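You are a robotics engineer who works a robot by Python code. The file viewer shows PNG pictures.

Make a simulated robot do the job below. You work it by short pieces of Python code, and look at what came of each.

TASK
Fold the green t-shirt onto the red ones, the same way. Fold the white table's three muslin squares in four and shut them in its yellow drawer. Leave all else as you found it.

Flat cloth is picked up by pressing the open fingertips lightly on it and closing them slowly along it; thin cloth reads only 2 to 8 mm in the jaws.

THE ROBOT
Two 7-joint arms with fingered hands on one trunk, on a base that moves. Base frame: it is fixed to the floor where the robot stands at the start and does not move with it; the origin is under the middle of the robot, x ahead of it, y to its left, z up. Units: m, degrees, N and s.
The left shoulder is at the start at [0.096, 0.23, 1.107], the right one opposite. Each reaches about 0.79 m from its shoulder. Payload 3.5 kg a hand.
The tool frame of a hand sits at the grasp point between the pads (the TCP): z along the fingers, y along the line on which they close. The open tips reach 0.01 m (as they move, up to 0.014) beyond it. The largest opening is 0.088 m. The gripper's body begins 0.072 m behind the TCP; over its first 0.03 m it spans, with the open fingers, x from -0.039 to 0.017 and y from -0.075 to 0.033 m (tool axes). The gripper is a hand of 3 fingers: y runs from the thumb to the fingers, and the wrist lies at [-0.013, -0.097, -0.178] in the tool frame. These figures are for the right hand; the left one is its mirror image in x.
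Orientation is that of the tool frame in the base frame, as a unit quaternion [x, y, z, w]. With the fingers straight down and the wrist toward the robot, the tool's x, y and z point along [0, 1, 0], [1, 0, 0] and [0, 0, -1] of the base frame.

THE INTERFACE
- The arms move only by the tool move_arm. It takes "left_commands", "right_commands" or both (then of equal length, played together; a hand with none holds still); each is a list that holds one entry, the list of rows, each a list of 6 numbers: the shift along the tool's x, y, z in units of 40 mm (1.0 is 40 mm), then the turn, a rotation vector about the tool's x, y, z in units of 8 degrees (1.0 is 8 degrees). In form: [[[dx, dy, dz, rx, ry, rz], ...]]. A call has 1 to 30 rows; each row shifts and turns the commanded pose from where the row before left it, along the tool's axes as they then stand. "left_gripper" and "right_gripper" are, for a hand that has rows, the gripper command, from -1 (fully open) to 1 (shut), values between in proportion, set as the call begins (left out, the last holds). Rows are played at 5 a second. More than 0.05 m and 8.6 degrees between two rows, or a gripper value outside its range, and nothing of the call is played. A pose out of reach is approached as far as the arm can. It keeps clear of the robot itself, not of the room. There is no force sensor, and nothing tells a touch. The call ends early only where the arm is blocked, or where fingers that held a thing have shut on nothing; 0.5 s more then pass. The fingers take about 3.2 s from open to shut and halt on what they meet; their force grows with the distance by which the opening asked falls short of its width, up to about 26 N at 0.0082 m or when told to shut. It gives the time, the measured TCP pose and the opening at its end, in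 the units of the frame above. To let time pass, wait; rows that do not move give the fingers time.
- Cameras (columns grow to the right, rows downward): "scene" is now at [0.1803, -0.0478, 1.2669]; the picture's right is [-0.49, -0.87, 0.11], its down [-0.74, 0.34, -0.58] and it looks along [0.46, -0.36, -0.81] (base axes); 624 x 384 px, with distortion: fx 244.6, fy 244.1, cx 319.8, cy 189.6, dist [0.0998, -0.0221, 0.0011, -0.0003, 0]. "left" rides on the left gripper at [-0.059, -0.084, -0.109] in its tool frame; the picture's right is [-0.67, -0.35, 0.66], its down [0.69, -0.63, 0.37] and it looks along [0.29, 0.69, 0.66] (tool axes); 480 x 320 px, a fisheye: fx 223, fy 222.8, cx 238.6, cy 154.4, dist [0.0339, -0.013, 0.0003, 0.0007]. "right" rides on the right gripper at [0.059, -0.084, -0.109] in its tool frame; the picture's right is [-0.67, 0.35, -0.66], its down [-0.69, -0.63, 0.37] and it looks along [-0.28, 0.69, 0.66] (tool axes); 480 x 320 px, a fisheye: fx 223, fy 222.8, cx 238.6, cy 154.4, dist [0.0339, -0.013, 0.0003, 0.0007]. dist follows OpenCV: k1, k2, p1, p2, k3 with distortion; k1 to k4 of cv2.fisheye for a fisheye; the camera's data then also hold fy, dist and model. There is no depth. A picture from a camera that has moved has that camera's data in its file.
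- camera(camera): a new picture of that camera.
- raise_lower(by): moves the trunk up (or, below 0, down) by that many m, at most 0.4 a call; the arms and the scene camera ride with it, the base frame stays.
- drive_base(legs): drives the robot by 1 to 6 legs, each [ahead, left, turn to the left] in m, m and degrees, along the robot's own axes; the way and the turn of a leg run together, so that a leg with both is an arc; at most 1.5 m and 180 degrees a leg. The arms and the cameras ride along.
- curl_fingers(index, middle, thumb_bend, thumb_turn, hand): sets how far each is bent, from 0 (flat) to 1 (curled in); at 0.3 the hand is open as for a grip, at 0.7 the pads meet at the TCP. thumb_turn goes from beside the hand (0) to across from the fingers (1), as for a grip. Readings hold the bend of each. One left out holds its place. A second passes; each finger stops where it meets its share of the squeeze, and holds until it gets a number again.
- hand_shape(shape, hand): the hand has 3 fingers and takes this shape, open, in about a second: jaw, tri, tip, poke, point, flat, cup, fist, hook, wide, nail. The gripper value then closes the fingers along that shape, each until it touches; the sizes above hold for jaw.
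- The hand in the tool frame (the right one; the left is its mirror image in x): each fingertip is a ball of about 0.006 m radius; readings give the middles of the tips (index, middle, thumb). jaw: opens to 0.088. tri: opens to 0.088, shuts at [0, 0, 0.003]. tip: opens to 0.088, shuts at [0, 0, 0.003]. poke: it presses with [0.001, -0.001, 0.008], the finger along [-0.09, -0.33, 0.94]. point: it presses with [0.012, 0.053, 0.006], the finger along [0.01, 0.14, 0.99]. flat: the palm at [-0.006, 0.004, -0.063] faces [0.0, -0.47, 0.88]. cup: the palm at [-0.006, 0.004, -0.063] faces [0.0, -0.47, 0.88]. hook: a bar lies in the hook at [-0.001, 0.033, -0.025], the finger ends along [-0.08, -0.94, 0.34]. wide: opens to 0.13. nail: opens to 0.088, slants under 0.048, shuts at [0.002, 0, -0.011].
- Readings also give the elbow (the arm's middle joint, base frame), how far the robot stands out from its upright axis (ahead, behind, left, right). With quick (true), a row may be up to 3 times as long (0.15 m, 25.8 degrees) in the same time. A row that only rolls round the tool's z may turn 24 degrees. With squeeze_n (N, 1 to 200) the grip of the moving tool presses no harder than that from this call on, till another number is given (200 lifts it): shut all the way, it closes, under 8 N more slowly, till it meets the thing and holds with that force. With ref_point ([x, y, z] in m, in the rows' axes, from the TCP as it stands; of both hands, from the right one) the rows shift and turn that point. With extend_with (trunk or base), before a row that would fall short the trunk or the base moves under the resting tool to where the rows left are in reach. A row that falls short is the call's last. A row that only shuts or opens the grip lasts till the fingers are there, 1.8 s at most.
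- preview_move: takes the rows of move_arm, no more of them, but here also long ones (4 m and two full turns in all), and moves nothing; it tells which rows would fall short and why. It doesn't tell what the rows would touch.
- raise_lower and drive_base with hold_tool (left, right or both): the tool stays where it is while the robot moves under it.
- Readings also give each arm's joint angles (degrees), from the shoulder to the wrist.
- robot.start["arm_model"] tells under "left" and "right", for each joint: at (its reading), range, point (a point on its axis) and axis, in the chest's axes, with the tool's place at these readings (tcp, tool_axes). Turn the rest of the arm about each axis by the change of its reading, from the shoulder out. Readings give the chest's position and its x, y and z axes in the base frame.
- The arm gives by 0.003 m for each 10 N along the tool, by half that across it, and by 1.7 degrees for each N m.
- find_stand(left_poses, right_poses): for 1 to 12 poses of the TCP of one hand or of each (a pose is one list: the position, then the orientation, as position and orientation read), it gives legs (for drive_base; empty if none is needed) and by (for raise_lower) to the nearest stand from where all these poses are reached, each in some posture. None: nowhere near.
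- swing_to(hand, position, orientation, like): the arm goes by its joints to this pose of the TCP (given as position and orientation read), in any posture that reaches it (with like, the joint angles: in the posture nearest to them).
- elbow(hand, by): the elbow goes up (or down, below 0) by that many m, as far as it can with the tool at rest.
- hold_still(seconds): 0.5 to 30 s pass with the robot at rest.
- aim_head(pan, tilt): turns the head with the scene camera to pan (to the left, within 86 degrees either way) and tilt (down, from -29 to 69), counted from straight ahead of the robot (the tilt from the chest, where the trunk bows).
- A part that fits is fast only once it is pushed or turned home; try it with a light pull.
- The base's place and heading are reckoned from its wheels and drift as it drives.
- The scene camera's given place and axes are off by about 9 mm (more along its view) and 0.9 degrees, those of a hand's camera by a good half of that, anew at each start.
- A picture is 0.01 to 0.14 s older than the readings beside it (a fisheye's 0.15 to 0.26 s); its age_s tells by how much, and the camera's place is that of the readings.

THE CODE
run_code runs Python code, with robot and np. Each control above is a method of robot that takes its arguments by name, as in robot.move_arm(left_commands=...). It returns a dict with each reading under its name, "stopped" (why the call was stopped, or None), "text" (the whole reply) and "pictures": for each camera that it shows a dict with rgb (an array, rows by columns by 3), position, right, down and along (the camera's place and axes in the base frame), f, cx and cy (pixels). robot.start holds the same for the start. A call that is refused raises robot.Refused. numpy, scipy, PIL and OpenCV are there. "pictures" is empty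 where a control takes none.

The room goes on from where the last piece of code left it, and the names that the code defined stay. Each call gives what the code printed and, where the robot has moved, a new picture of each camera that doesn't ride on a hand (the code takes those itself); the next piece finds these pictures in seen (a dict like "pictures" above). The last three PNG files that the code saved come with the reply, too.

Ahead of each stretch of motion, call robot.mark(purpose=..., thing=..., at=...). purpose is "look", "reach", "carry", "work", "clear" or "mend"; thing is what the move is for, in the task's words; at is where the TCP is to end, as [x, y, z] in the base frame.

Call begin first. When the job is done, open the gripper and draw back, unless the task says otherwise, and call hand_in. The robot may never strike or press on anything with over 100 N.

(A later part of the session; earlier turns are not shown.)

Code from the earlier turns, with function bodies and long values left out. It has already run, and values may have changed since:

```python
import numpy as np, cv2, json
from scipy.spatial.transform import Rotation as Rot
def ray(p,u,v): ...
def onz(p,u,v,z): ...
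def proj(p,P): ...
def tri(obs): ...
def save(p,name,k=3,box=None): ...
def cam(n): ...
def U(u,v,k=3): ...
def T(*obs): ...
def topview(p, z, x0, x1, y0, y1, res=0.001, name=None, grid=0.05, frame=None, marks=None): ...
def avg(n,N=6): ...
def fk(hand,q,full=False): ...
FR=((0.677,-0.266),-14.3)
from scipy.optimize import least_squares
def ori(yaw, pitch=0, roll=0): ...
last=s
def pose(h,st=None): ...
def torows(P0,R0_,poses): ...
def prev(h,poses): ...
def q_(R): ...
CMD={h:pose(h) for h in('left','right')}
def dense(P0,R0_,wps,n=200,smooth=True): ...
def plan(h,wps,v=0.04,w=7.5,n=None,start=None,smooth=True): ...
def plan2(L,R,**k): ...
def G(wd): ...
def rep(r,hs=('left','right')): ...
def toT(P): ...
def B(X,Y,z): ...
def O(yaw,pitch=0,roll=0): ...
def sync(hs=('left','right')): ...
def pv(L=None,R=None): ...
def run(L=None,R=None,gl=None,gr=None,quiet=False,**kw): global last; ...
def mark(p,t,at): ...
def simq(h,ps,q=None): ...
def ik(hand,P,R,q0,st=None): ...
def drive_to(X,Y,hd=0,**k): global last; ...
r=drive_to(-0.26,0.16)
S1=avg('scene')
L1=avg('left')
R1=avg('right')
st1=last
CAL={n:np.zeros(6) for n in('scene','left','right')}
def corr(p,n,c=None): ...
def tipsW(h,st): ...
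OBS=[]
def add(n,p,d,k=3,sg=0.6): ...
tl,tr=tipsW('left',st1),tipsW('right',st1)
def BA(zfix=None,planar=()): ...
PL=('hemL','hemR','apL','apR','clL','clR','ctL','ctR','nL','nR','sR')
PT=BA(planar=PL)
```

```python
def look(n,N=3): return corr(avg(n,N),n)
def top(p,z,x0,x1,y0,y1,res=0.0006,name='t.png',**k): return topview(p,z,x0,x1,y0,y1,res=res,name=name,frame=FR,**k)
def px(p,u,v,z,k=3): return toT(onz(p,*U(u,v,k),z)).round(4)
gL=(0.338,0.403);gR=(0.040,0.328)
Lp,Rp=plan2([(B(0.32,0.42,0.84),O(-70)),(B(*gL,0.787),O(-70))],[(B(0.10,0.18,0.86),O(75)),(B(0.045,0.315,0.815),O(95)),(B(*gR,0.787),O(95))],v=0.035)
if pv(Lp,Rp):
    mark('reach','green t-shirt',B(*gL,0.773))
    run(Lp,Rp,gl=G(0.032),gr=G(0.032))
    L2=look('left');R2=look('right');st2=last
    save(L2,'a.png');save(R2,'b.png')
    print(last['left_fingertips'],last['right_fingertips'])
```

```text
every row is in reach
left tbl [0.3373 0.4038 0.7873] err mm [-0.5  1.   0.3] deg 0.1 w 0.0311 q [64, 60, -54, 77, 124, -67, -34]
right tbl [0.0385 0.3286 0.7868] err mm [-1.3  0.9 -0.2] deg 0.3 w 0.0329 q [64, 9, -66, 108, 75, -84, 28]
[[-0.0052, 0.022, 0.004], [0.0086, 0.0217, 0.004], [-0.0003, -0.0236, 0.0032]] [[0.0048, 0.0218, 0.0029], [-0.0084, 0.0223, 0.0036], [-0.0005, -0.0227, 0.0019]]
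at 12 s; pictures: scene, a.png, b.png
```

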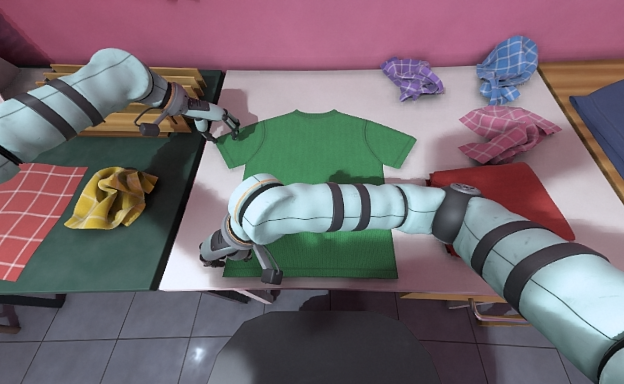

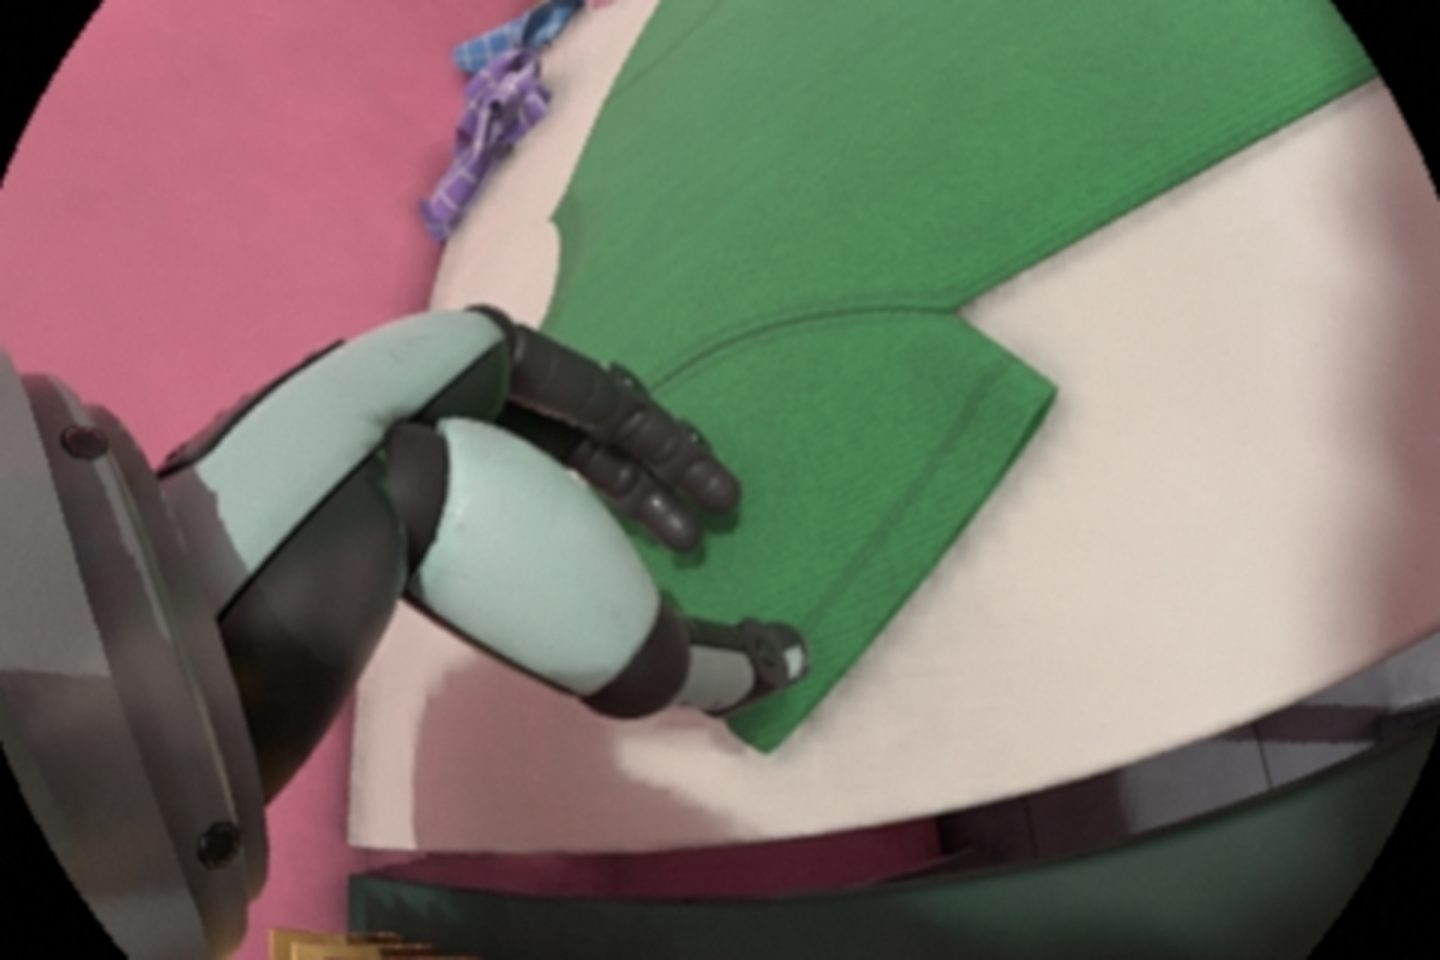

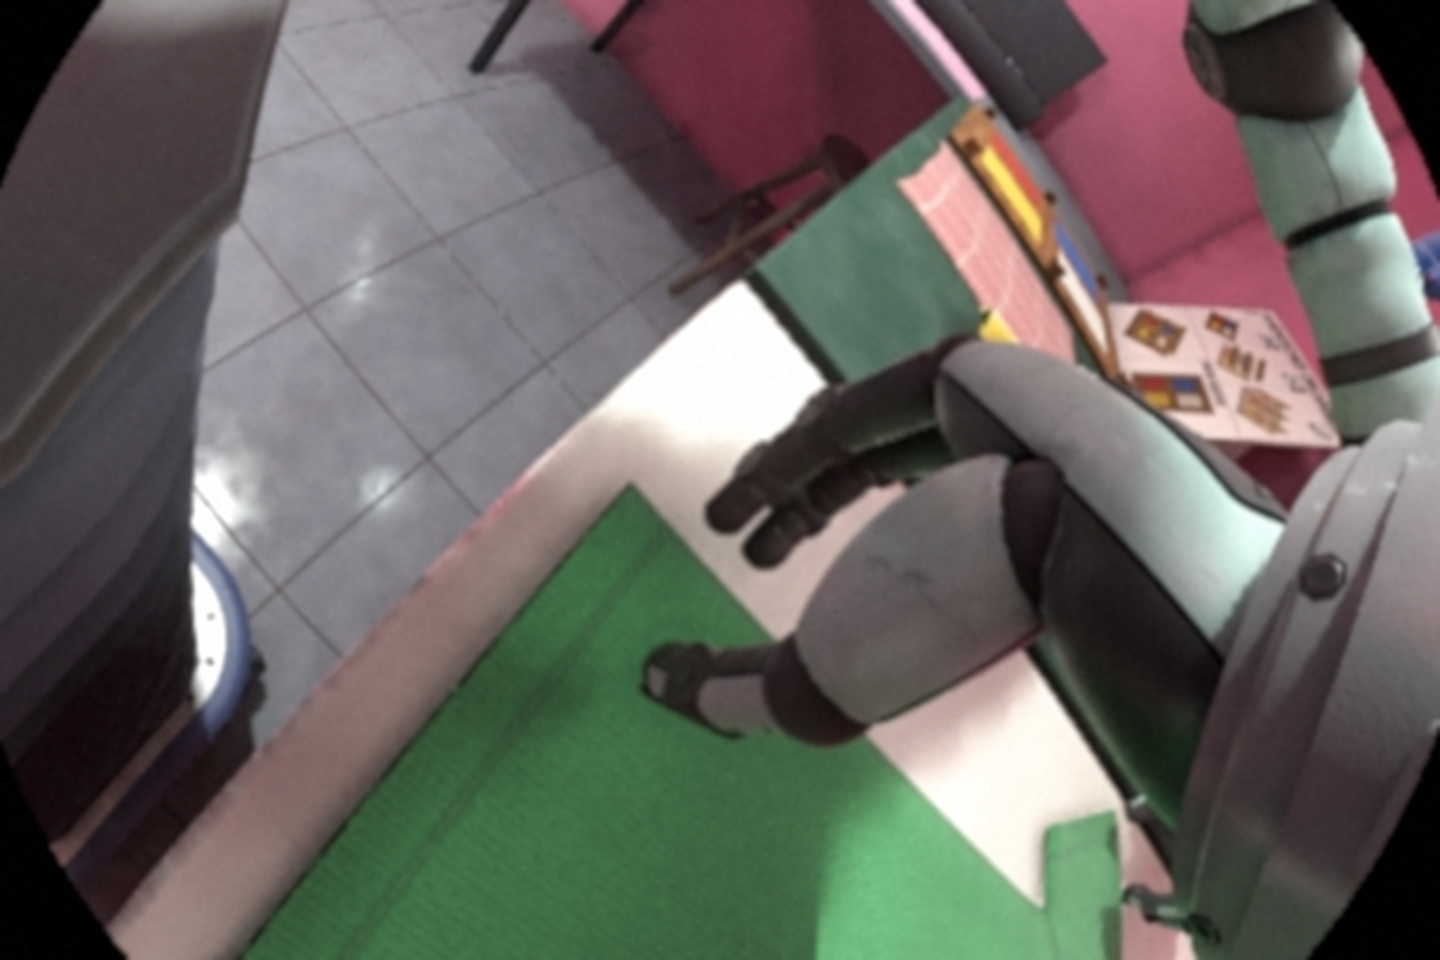

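```python
L2r=avg('left',2);R2r=avg('right',2)
add('left',L2r,dict(apL=(957,309),clL=(1058,390),ctL=(768,754),nR=(551,218)))
add('right',R2r,dict(hemL=(632,483),apL=(1046,911),clL=(1046,828),ctL=(1114,812)))
PT=BA(planar=PL)
for k,v in PT.items(): print(k,toT(v).round(4))
for h in('left','right'): print(h,[toT(x).round(4) for x in tipsW(h,last)])
```

```text
scene [ 1.8  6.6 -5.7] [-0.38 -0.7   0.62]
left [-1.2  2.5  0.7] [-0.26  0.3  -0.04]
right [-1.2 -0.5 -3. ] [ 0.21 -0.06  0.14]
z 0.7643528373161821 rms 0.59963124389409
apL [0.2743 0.3509 0.7644]
apR [0.2713 0.015  0.7638]
clL [0.2605 0.3863 0.7649]
clR [ 0.2545 -0.021   0.7661]
ctL [0.3503 0.441  0.7641]
ctR [ 0.3439 -0.0773  0.7651]
hemL [0.0136 0.3524 0.7637]
hemR [0.0076 0.021  0.7644]
nL [0.4594 0.2338 0.763 ]
nR [0.4574 0.1265 0.7635]
sR [0.4138 0.0419 0.765 ]
left [array([0.3399, 0.3814, 0.7833]), array([0.3528, 0.3864, 0.7833]), array([0.3289, 0.4259, 0.7841])]
right [array([0.0318, 0.3499, 0.7839]), array([0.0449, 0.3515, 0.7831]), array([0.041, 0.306, 0.785])]
at 12 s; pictures: none, as the robot has not moved
```

```python
gL=(0.339,0.399);gR=(0.040,0.323)
Lp,Rp=plan2([(B(*gL,0.778),O(-70)),(B(*gL,0.769),O(-70))],[(B(*gR,0.778),O(95)),(B(*gR,0.769),O(95))],v=0.007)
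run(Lp,Rp)
print(last['left_fingertips'],last['right_fingertips'],last['left_bend'],last['right_bend'])
save(look('left'),'a.png',2);save(look('right'),'b.png',2)
```

```text
left tbl [0.3387 0.3984 0.7718] err mm [-0.4 -0.5  2.8] deg 0.1 w 0.0314 q [63, 58, -54, 75, 123, -66, -36]
right tbl [0.0389 0.3236 0.7703] err mm [-0.9  0.9  1.3] deg 0.3 w 0.0329 q [61, 10, -67, 107, 73, -83, 26]
[[-0.0052, 0.022, 0.004], [0.0086, 0.0217, 0.004], [-0.0003, -0.0236, 0.0032]] [[0.0048, 0.0218, 0.0029], [-0.0084, 0.0223, 0.0036], [-0.0005, -0.0227, 0.0019]] [0.55, 0.55, 0.56, 1.0] [0.56, 0.56, 0.54, 1.0]
at 13 s; pictures: scene, a.png, b.png
```

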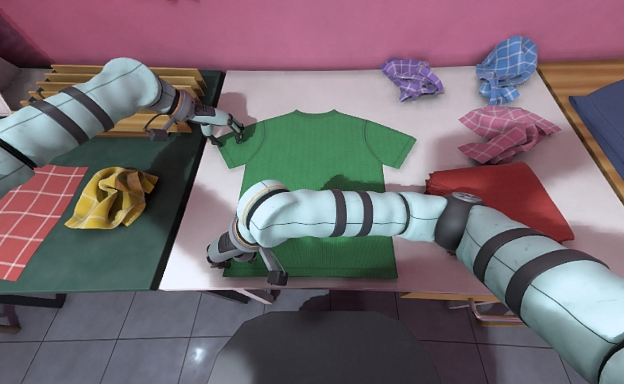

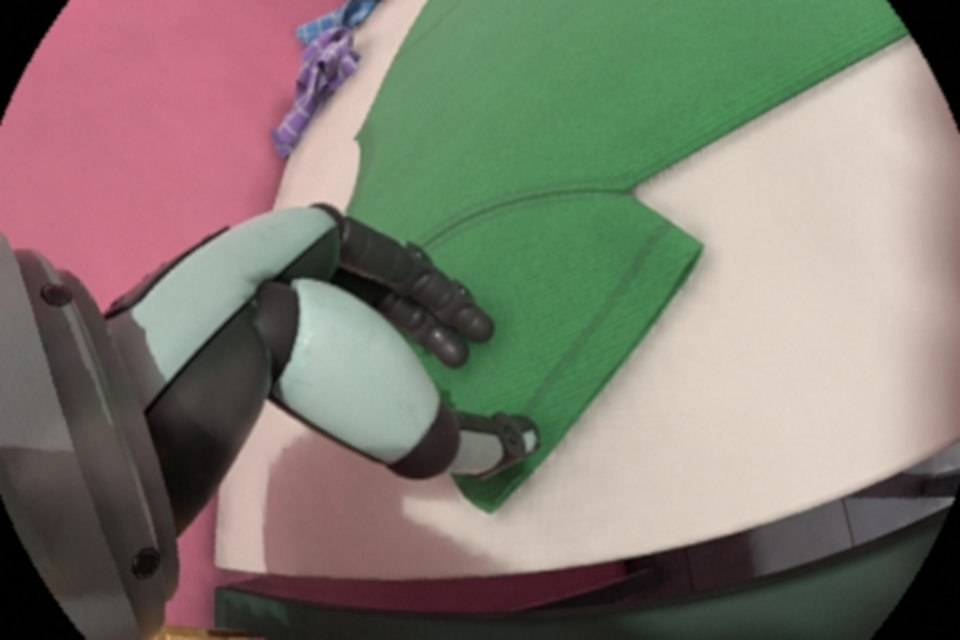

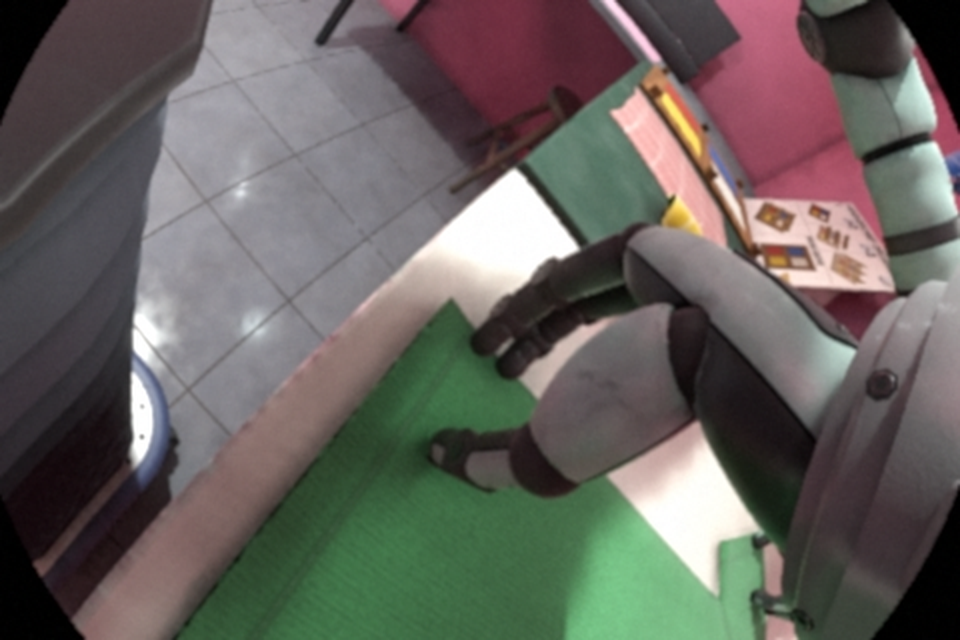

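```python
def closing(h,shift,z=None,n=7,hold=2):
    P,R=CMD[h];out=[]
    for i in range(1,n+1):
        p=P+R[:,1]*shift*i/n
        if z is not None: p[2]=P[2]+(z-P[2])*min(1,i/2)
        out.append((p,R))
    return out+[out[-1]]*hold
mark('work','green t-shirt',CMD['left'][0])
run(closing('left',0.014,0.7675),closing('right',-0.014,0.7675),gl=1,gr=1)
print(last['left_fingertips'],last['right_fingertips'],last['left_bend'],last['right_bend'])
save(look('left'),'a.png',2);save(look('right'),'b.png',2)
```

```text
left tbl [0.3432 0.386  0.7719] err mm [-0.5  0.3  4.4] deg 0.2 w 0.0 q [64, 56, -55, 74, 122, -66, -34]
right tbl [0.0394 0.3099 0.7712] err mm [-1.6  1.3  3.7] deg 0.2 w 0.0 q [61, 12, -66, 109, 74, -83, 26]
[[-0.0054, 0.0018, 0.0028], [0.0103, 0.0004, 0.0032], [0.0008, -0.0092, 0.0029]] [[0.0065, 0.0003, 0.0024], [-0.0101, 0.0036, 0.0039], [-0.0004, -0.011, 0.0023]] [0.7, 0.72, 0.7, 1.0] [0.7, 0.71, 0.7, 1.0]
at 16 s; pictures: scene, a.png, b.png
```

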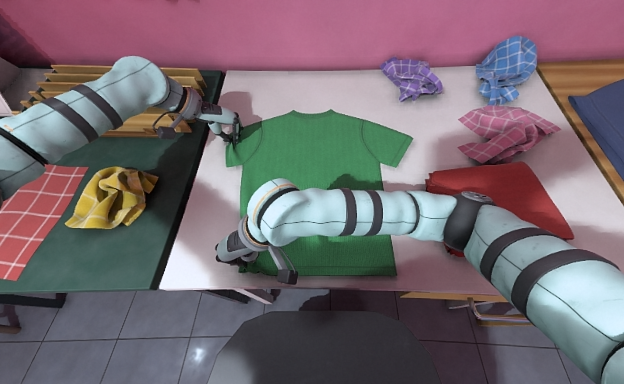

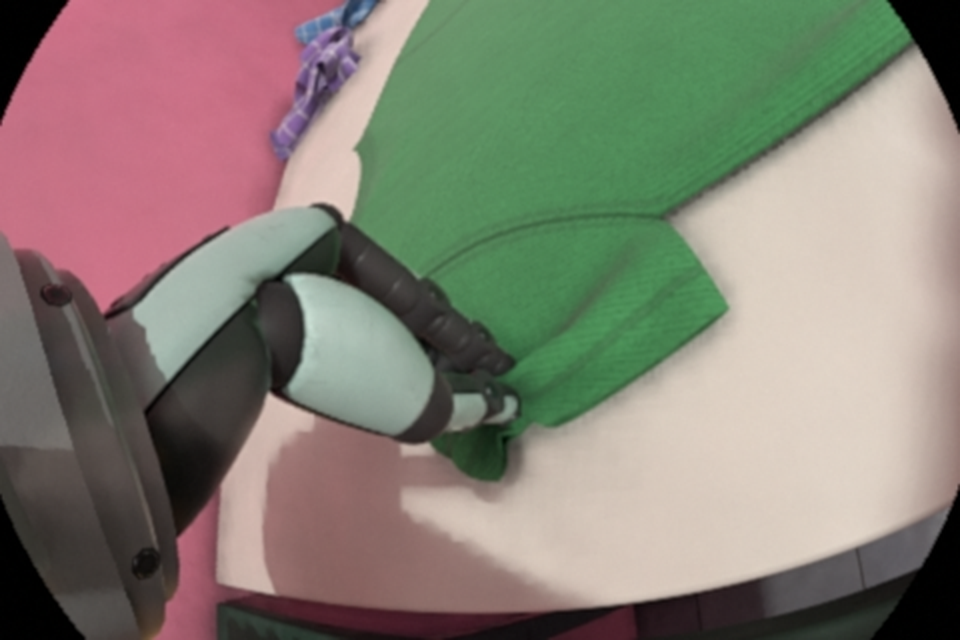

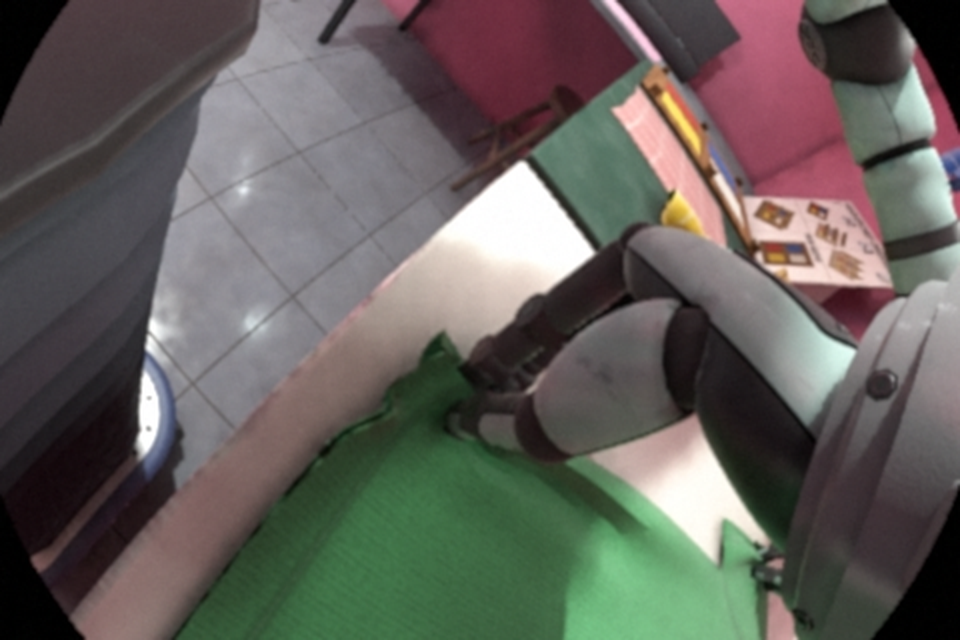

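```python
Sx=look('scene'); top(Sx,0.764,-0.03,0.53,-0.15,0.5,name='t.png')
Lp,Rp=plan2([(B(0.343,0.380,0.80),O(-72)),(B(0.344,0.360,0.835),O(-75,-3))],[(B(0.04,0.308,0.785),O(95)),(B(0.04,0.302,0.80),O(93,4))],v=0.015)
run(Lp,Rp)
save(look('left'),'a.png',2);save(look('right'),'b.png',2)
```

```text
left tbl [0.3435 0.3599 0.8364] err mm [-0.5  0.   1.4] deg 0.2 w 0.0 q [74, 58, -58, 78, 126, -74, -27]
right tbl [0.0389 0.3023 0.8008] err mm [-1.   0.5  0.8] deg 0.1 w 0.0 q [61, 15, -64, 116, 73, -83, 30]
at 17 s; pictures: scene, t.png, a.png, b.png
```

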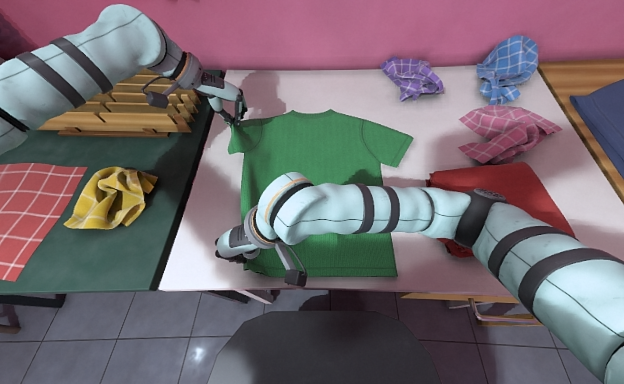

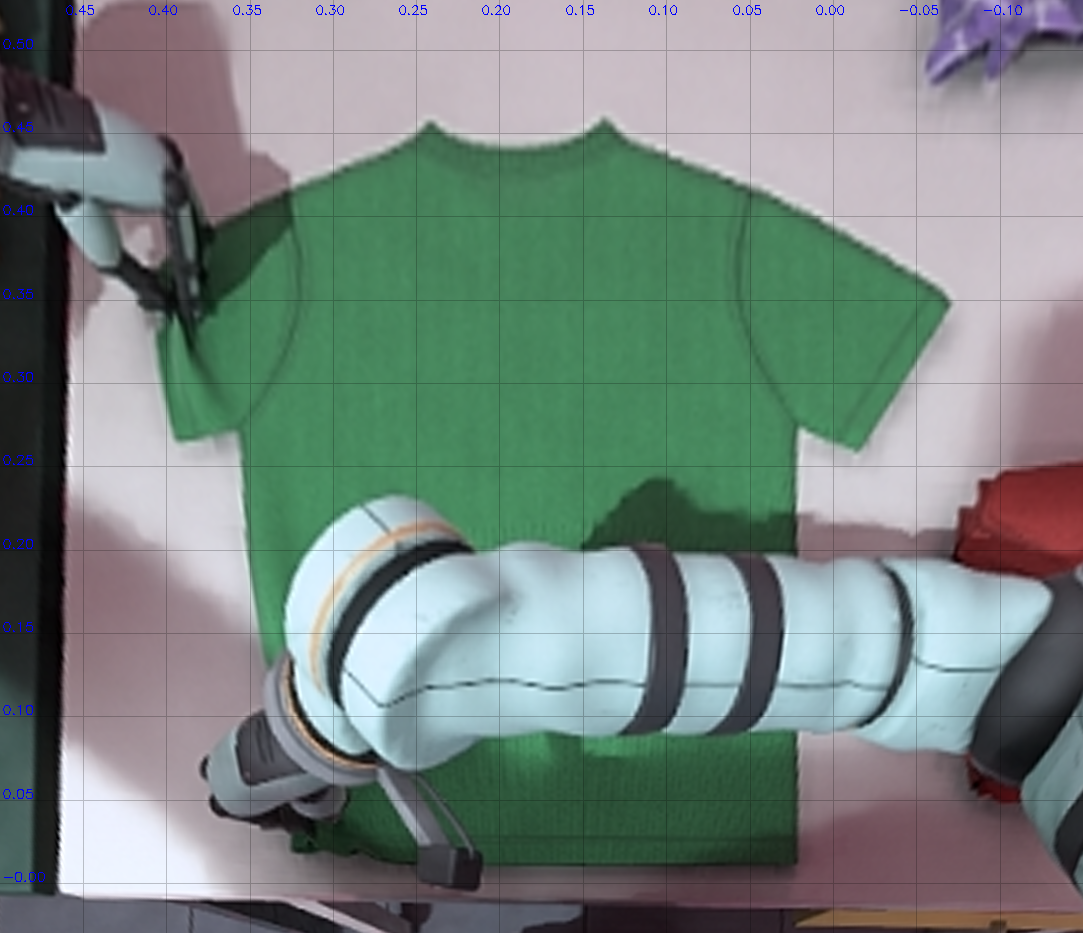

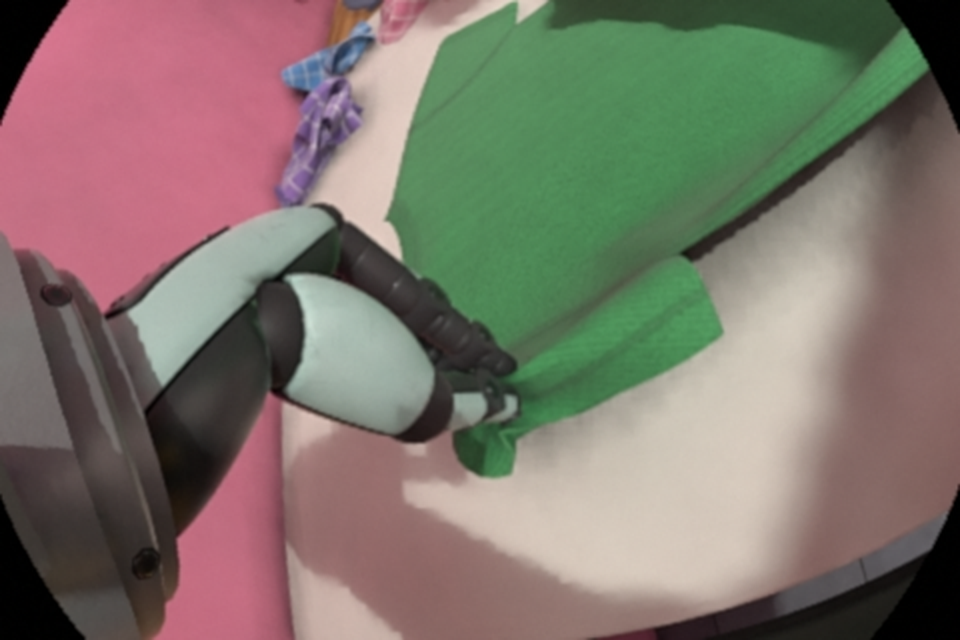

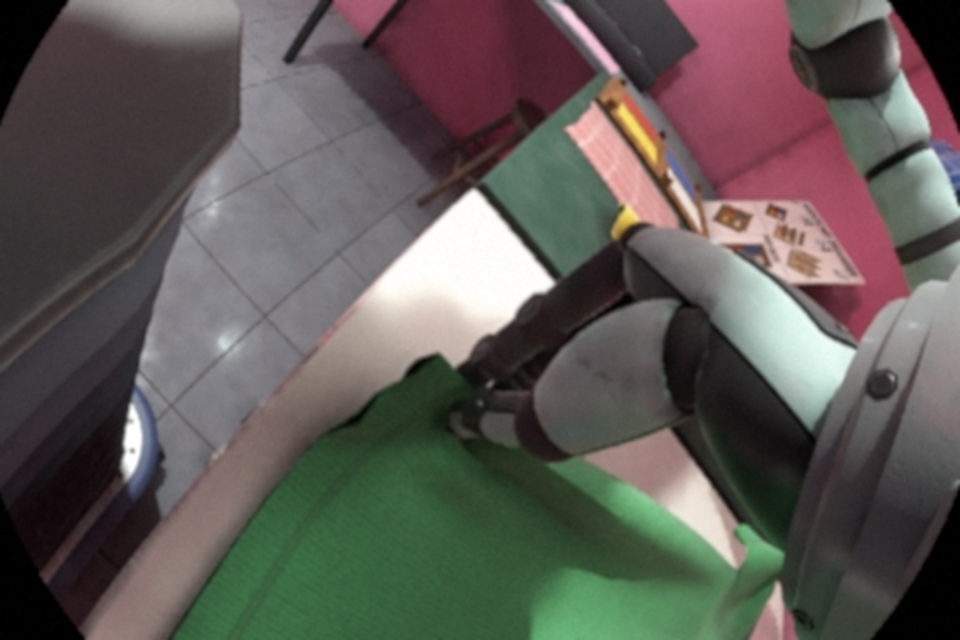

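```python
Lw=[(B(0.345,0.32,0.868),O(-77,-6)),(B(0.345,0.275,0.882),O(-80,-10)),(B(0.345,0.225,0.868),O(-82,-15)),(B(0.345,0.188,0.83),O(-85,-20)),(B(0.345,0.170,0.792),O(-85,-22))]
Rw=[(B(0.04,0.288,0.81),O(92,9)),(B(0.04,0.272,0.815),O(90,15)),(B(0.04,0.256,0.81),O(88,21)),(B(0.04,0.244,0.80),O(86,27)),(B(0.04,0.238,0.79),O(85,30))]
Lp,Rp=plan2(Lw,Rw,v=0.02)
if pv(Lp,Rp):
    run(Lp,Rp)
    save(look('left'),'a.png',2);save(look('right'),'b.png',2)
    Sx=look('scene'); top(Sx,0.768,-0.03,0.53,-0.15,0.5,name='t.png')
```

```text
every row is in reach
left tbl [0.3452 0.1686 0.7936] err mm [-0.2 -1.4  1.6] deg 0.2 w 0.0 q [90, 21, -72, 51, 115, -85, -15]
right tbl [0.039  0.2374 0.7899] err mm [-1.1 -0.3 -0.1] deg 0.4 w 0.0 q [32, 32, -55, 129, 59, -49, 2]
at 21 s; pictures: scene, a.png, b.png, t.png
```

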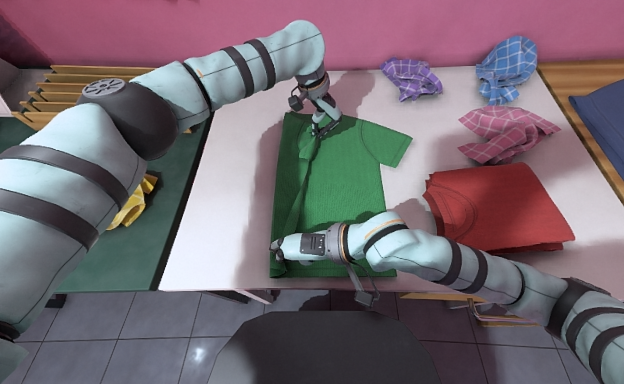

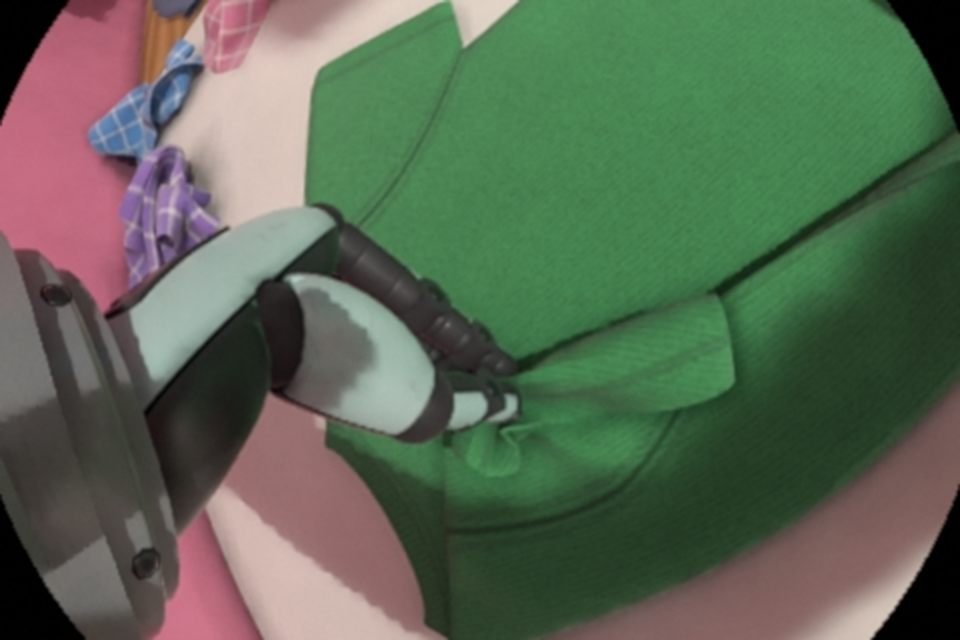

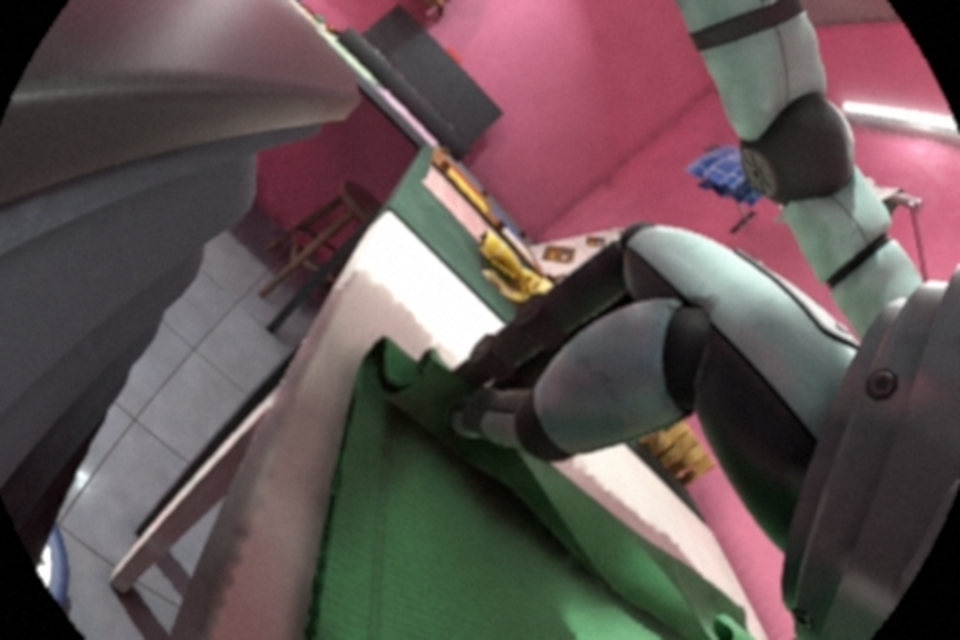

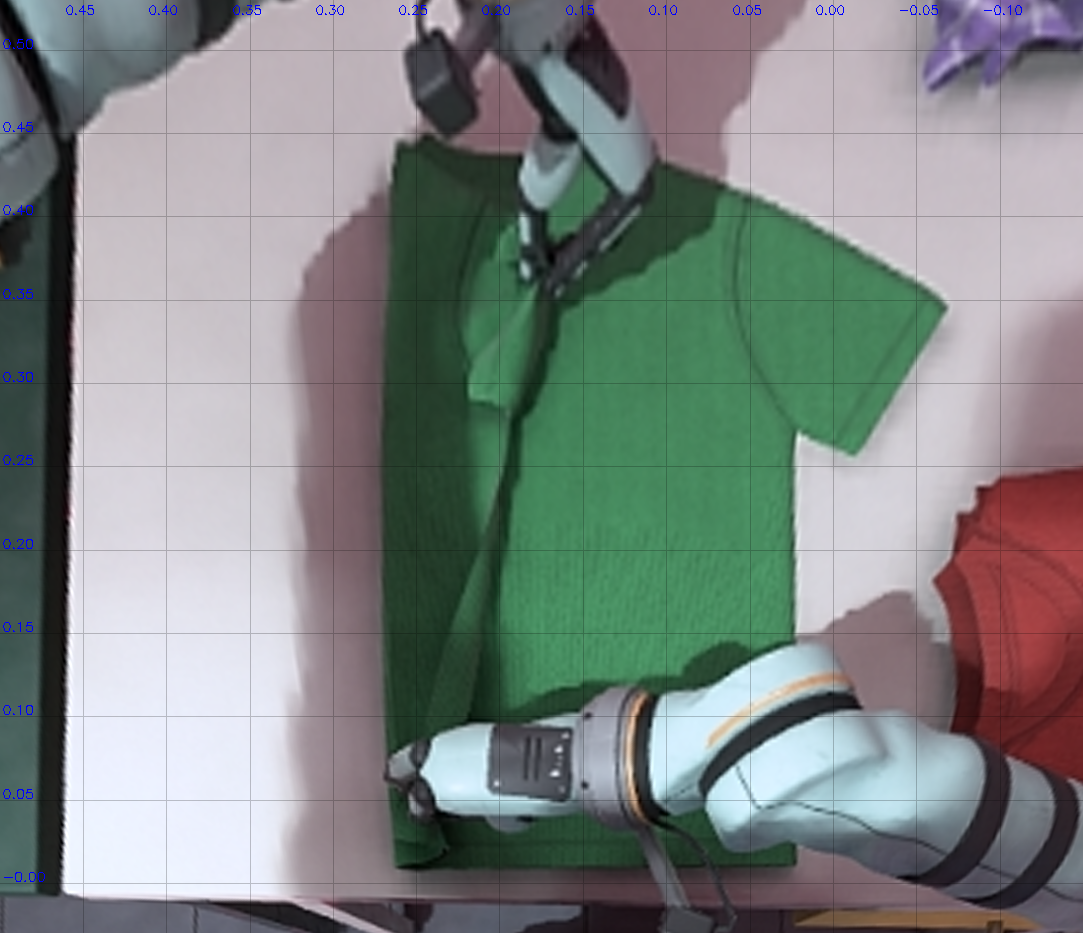

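```python
Lp,Rp=plan2([(B(0.345,0.174,0.787),O(-85,-22))],[(B(0.04,0.241,0.787),O(85,30))],v=0.004)
run(Lp,Rp,quiet=True)
mark('clear','green t-shirt',B(0.345,0.12,0.83))
Lp,Rp=plan2([(B(0.345,0.163,0.787),O(-85,-15))],[(B(0.04,0.228,0.789),O(85,28))],v=0.0025)
run(Lp,Rp,gl=G(0.032),gr=G(0.032))
save(look('left'),'a.png',2);save(look('right'),'b.png',2)
Sx=look('scene'); top(Sx,0.768,-0.03,0.53,-0.15,0.5,name='t.png');
```

```text
left tbl [0.3439 0.1629 0.7875] err mm [-1.1  0.2  0.5] deg 0.3 w 0.0318 q [88, 24, -71, 55, 116, -78, -18]
right tbl [0.039  0.227  0.7888] err mm [-1.2 -0.8 -0.2] deg 0.2 w 0.0322 q [32, 34, -55, 130, 59, -51, 3]
at 24 s; pictures: scene, a.png, b.png, t.png
```

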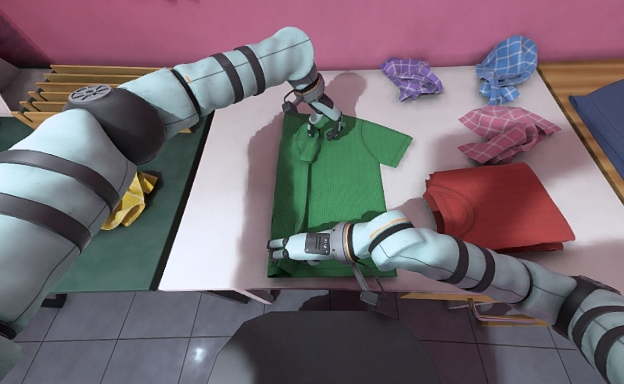

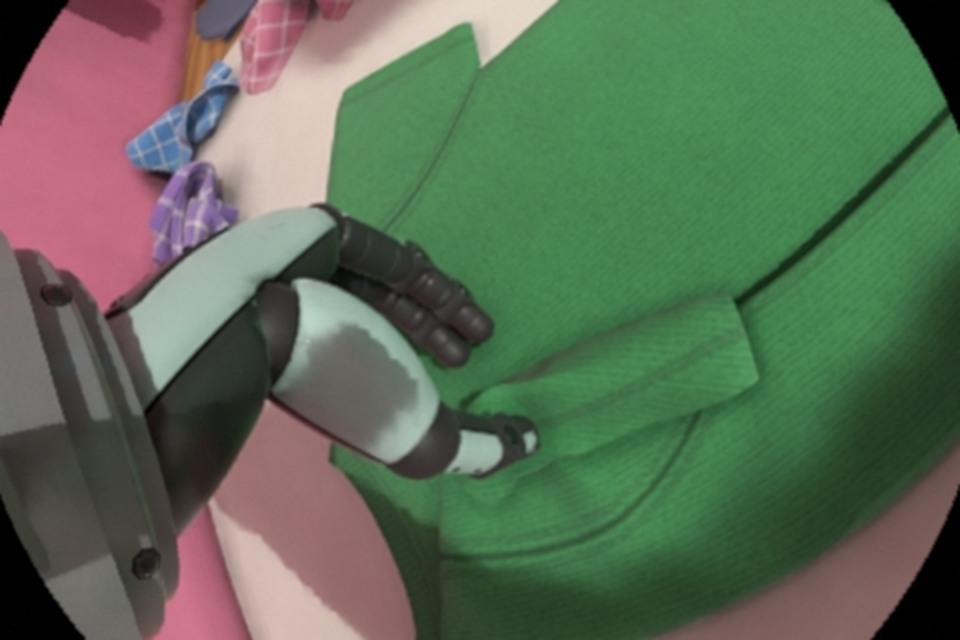

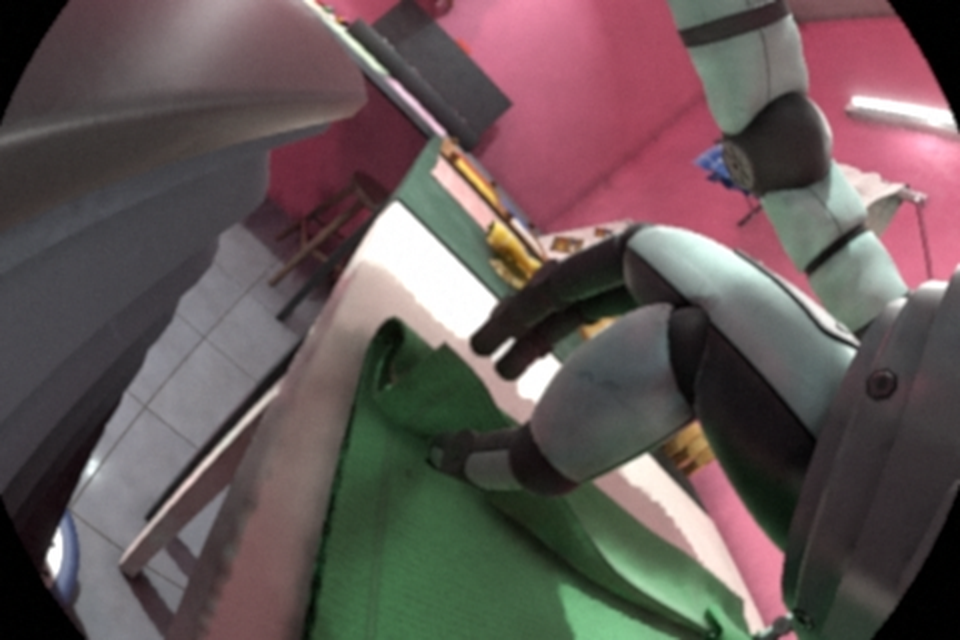

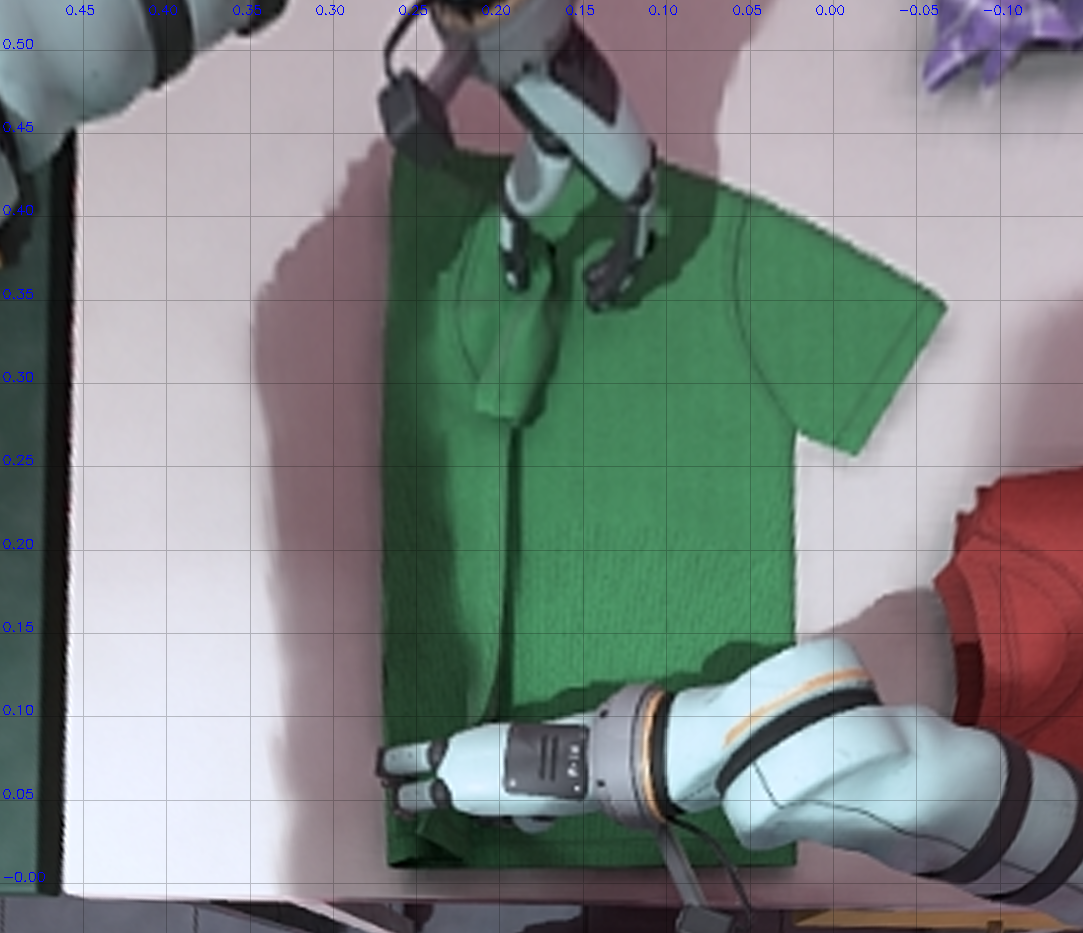

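```python
Lw=[(B(0.338,0.165,0.7835),O(-85,0)),(B(0.332,0.14,0.782),O(-85,6)),(B(0.328,0.105,0.783),O(-82,8)),(B(0.32,0.095,0.82),O(-75,8))]
Rw=[(B(0.04,0.227,0.785),O(88,8)),(B(0.04,0.205,0.783),O(90,0)),(B(0.04,0.17,0.783),O(90,0)),(B(0.04,0.16,0.82),O(88,0))]
Lp,Rp=plan2(Lw,Rw,v=0.011,w=5)
print(len(Lp))
if pv(Lp,Rp):
    run(Lp,Rp)
    save(look('left'),'a.png',2);save(look('right'),'b.png',2)
    Sx=look('scene'); top(Sx,0.768,-0.03,0.53,-0.15,0.5,name='t.png')
```

```text
14
every row is in reach
left tbl [0.3193 0.0949 0.8204] err mm [-0.7  0.1  0.4] deg 0.3 w 0.0318 q [81, 30, -66, 76, 102, -52, -8]
right tbl [0.039  0.159  0.8201] err mm [-1.2 -0.8  0.1] deg 0.2 w 0.0322 q [55, 40, -57, 139, 82, -87, 34]
at 27 s; pictures: scene, a.png, b.png, t.png
```

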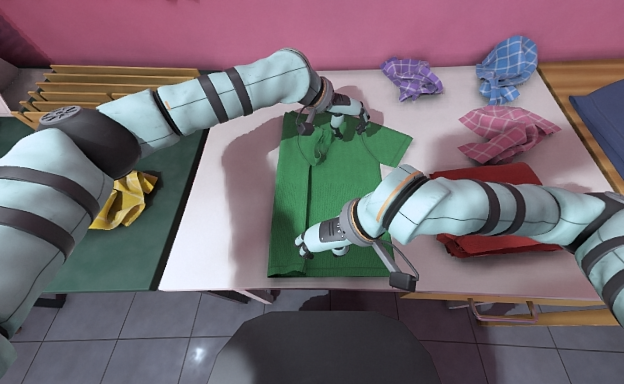

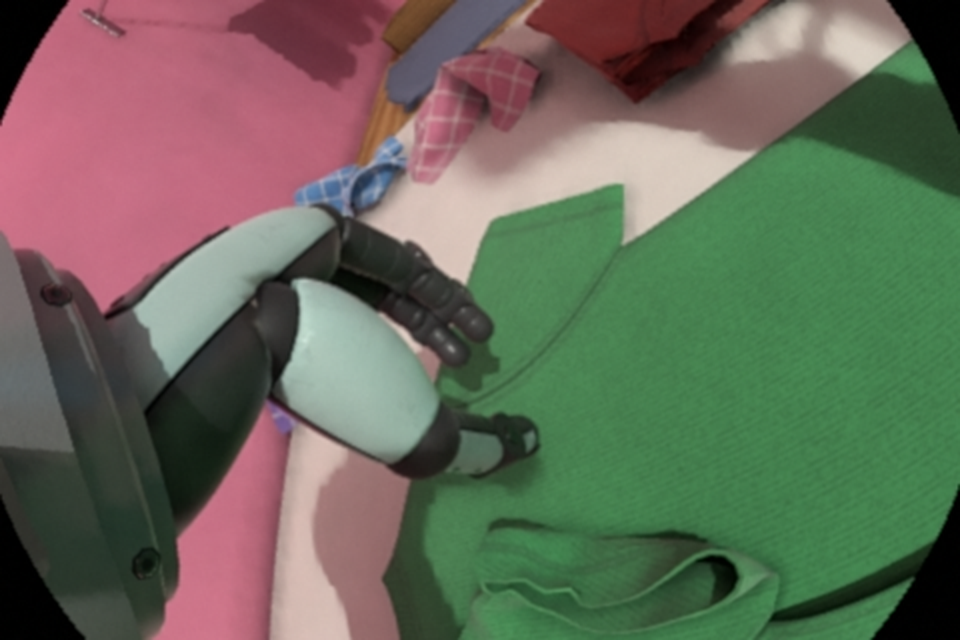

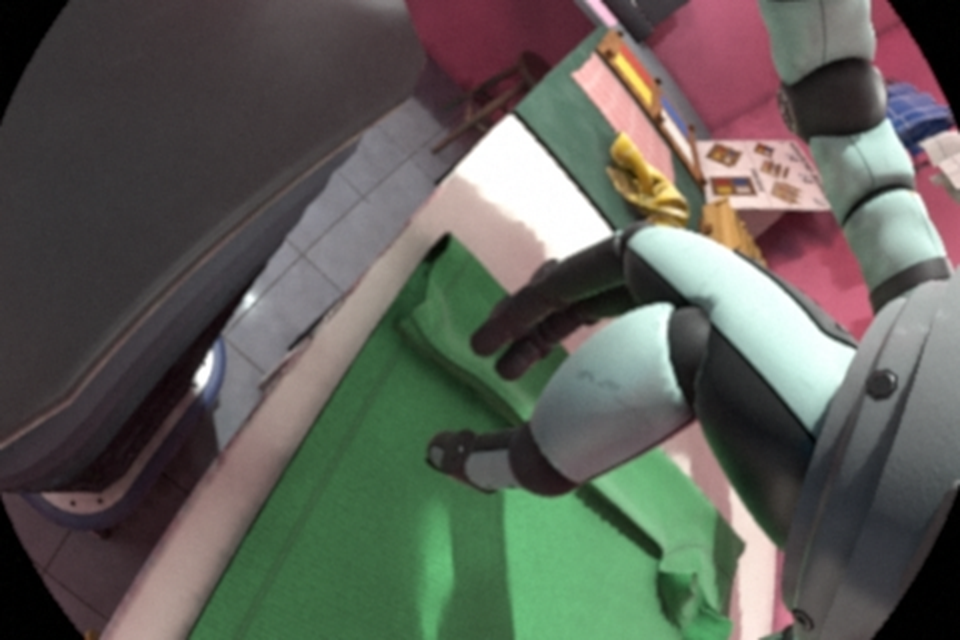

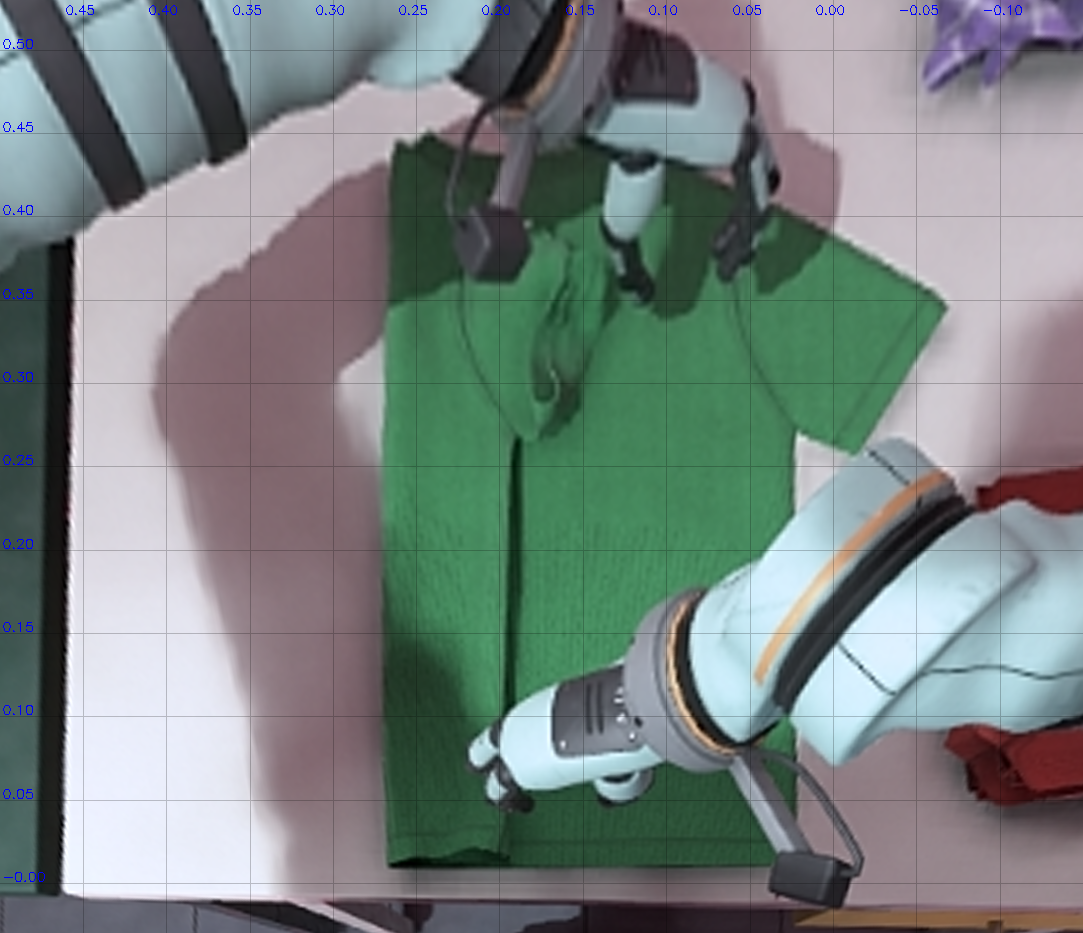

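```python
Lx=look('left',4);Sx=look('scene',4);Rx=look('right',4)
save(Lx,'a.png',6,(200,220,440,320));save(Sx,'b.png',10,(270,100,370,180));save(Rx,'c.png',8,(290,220,400,320))
```

```text
at 27 s; pictures: a.png, b.png, c.png
```

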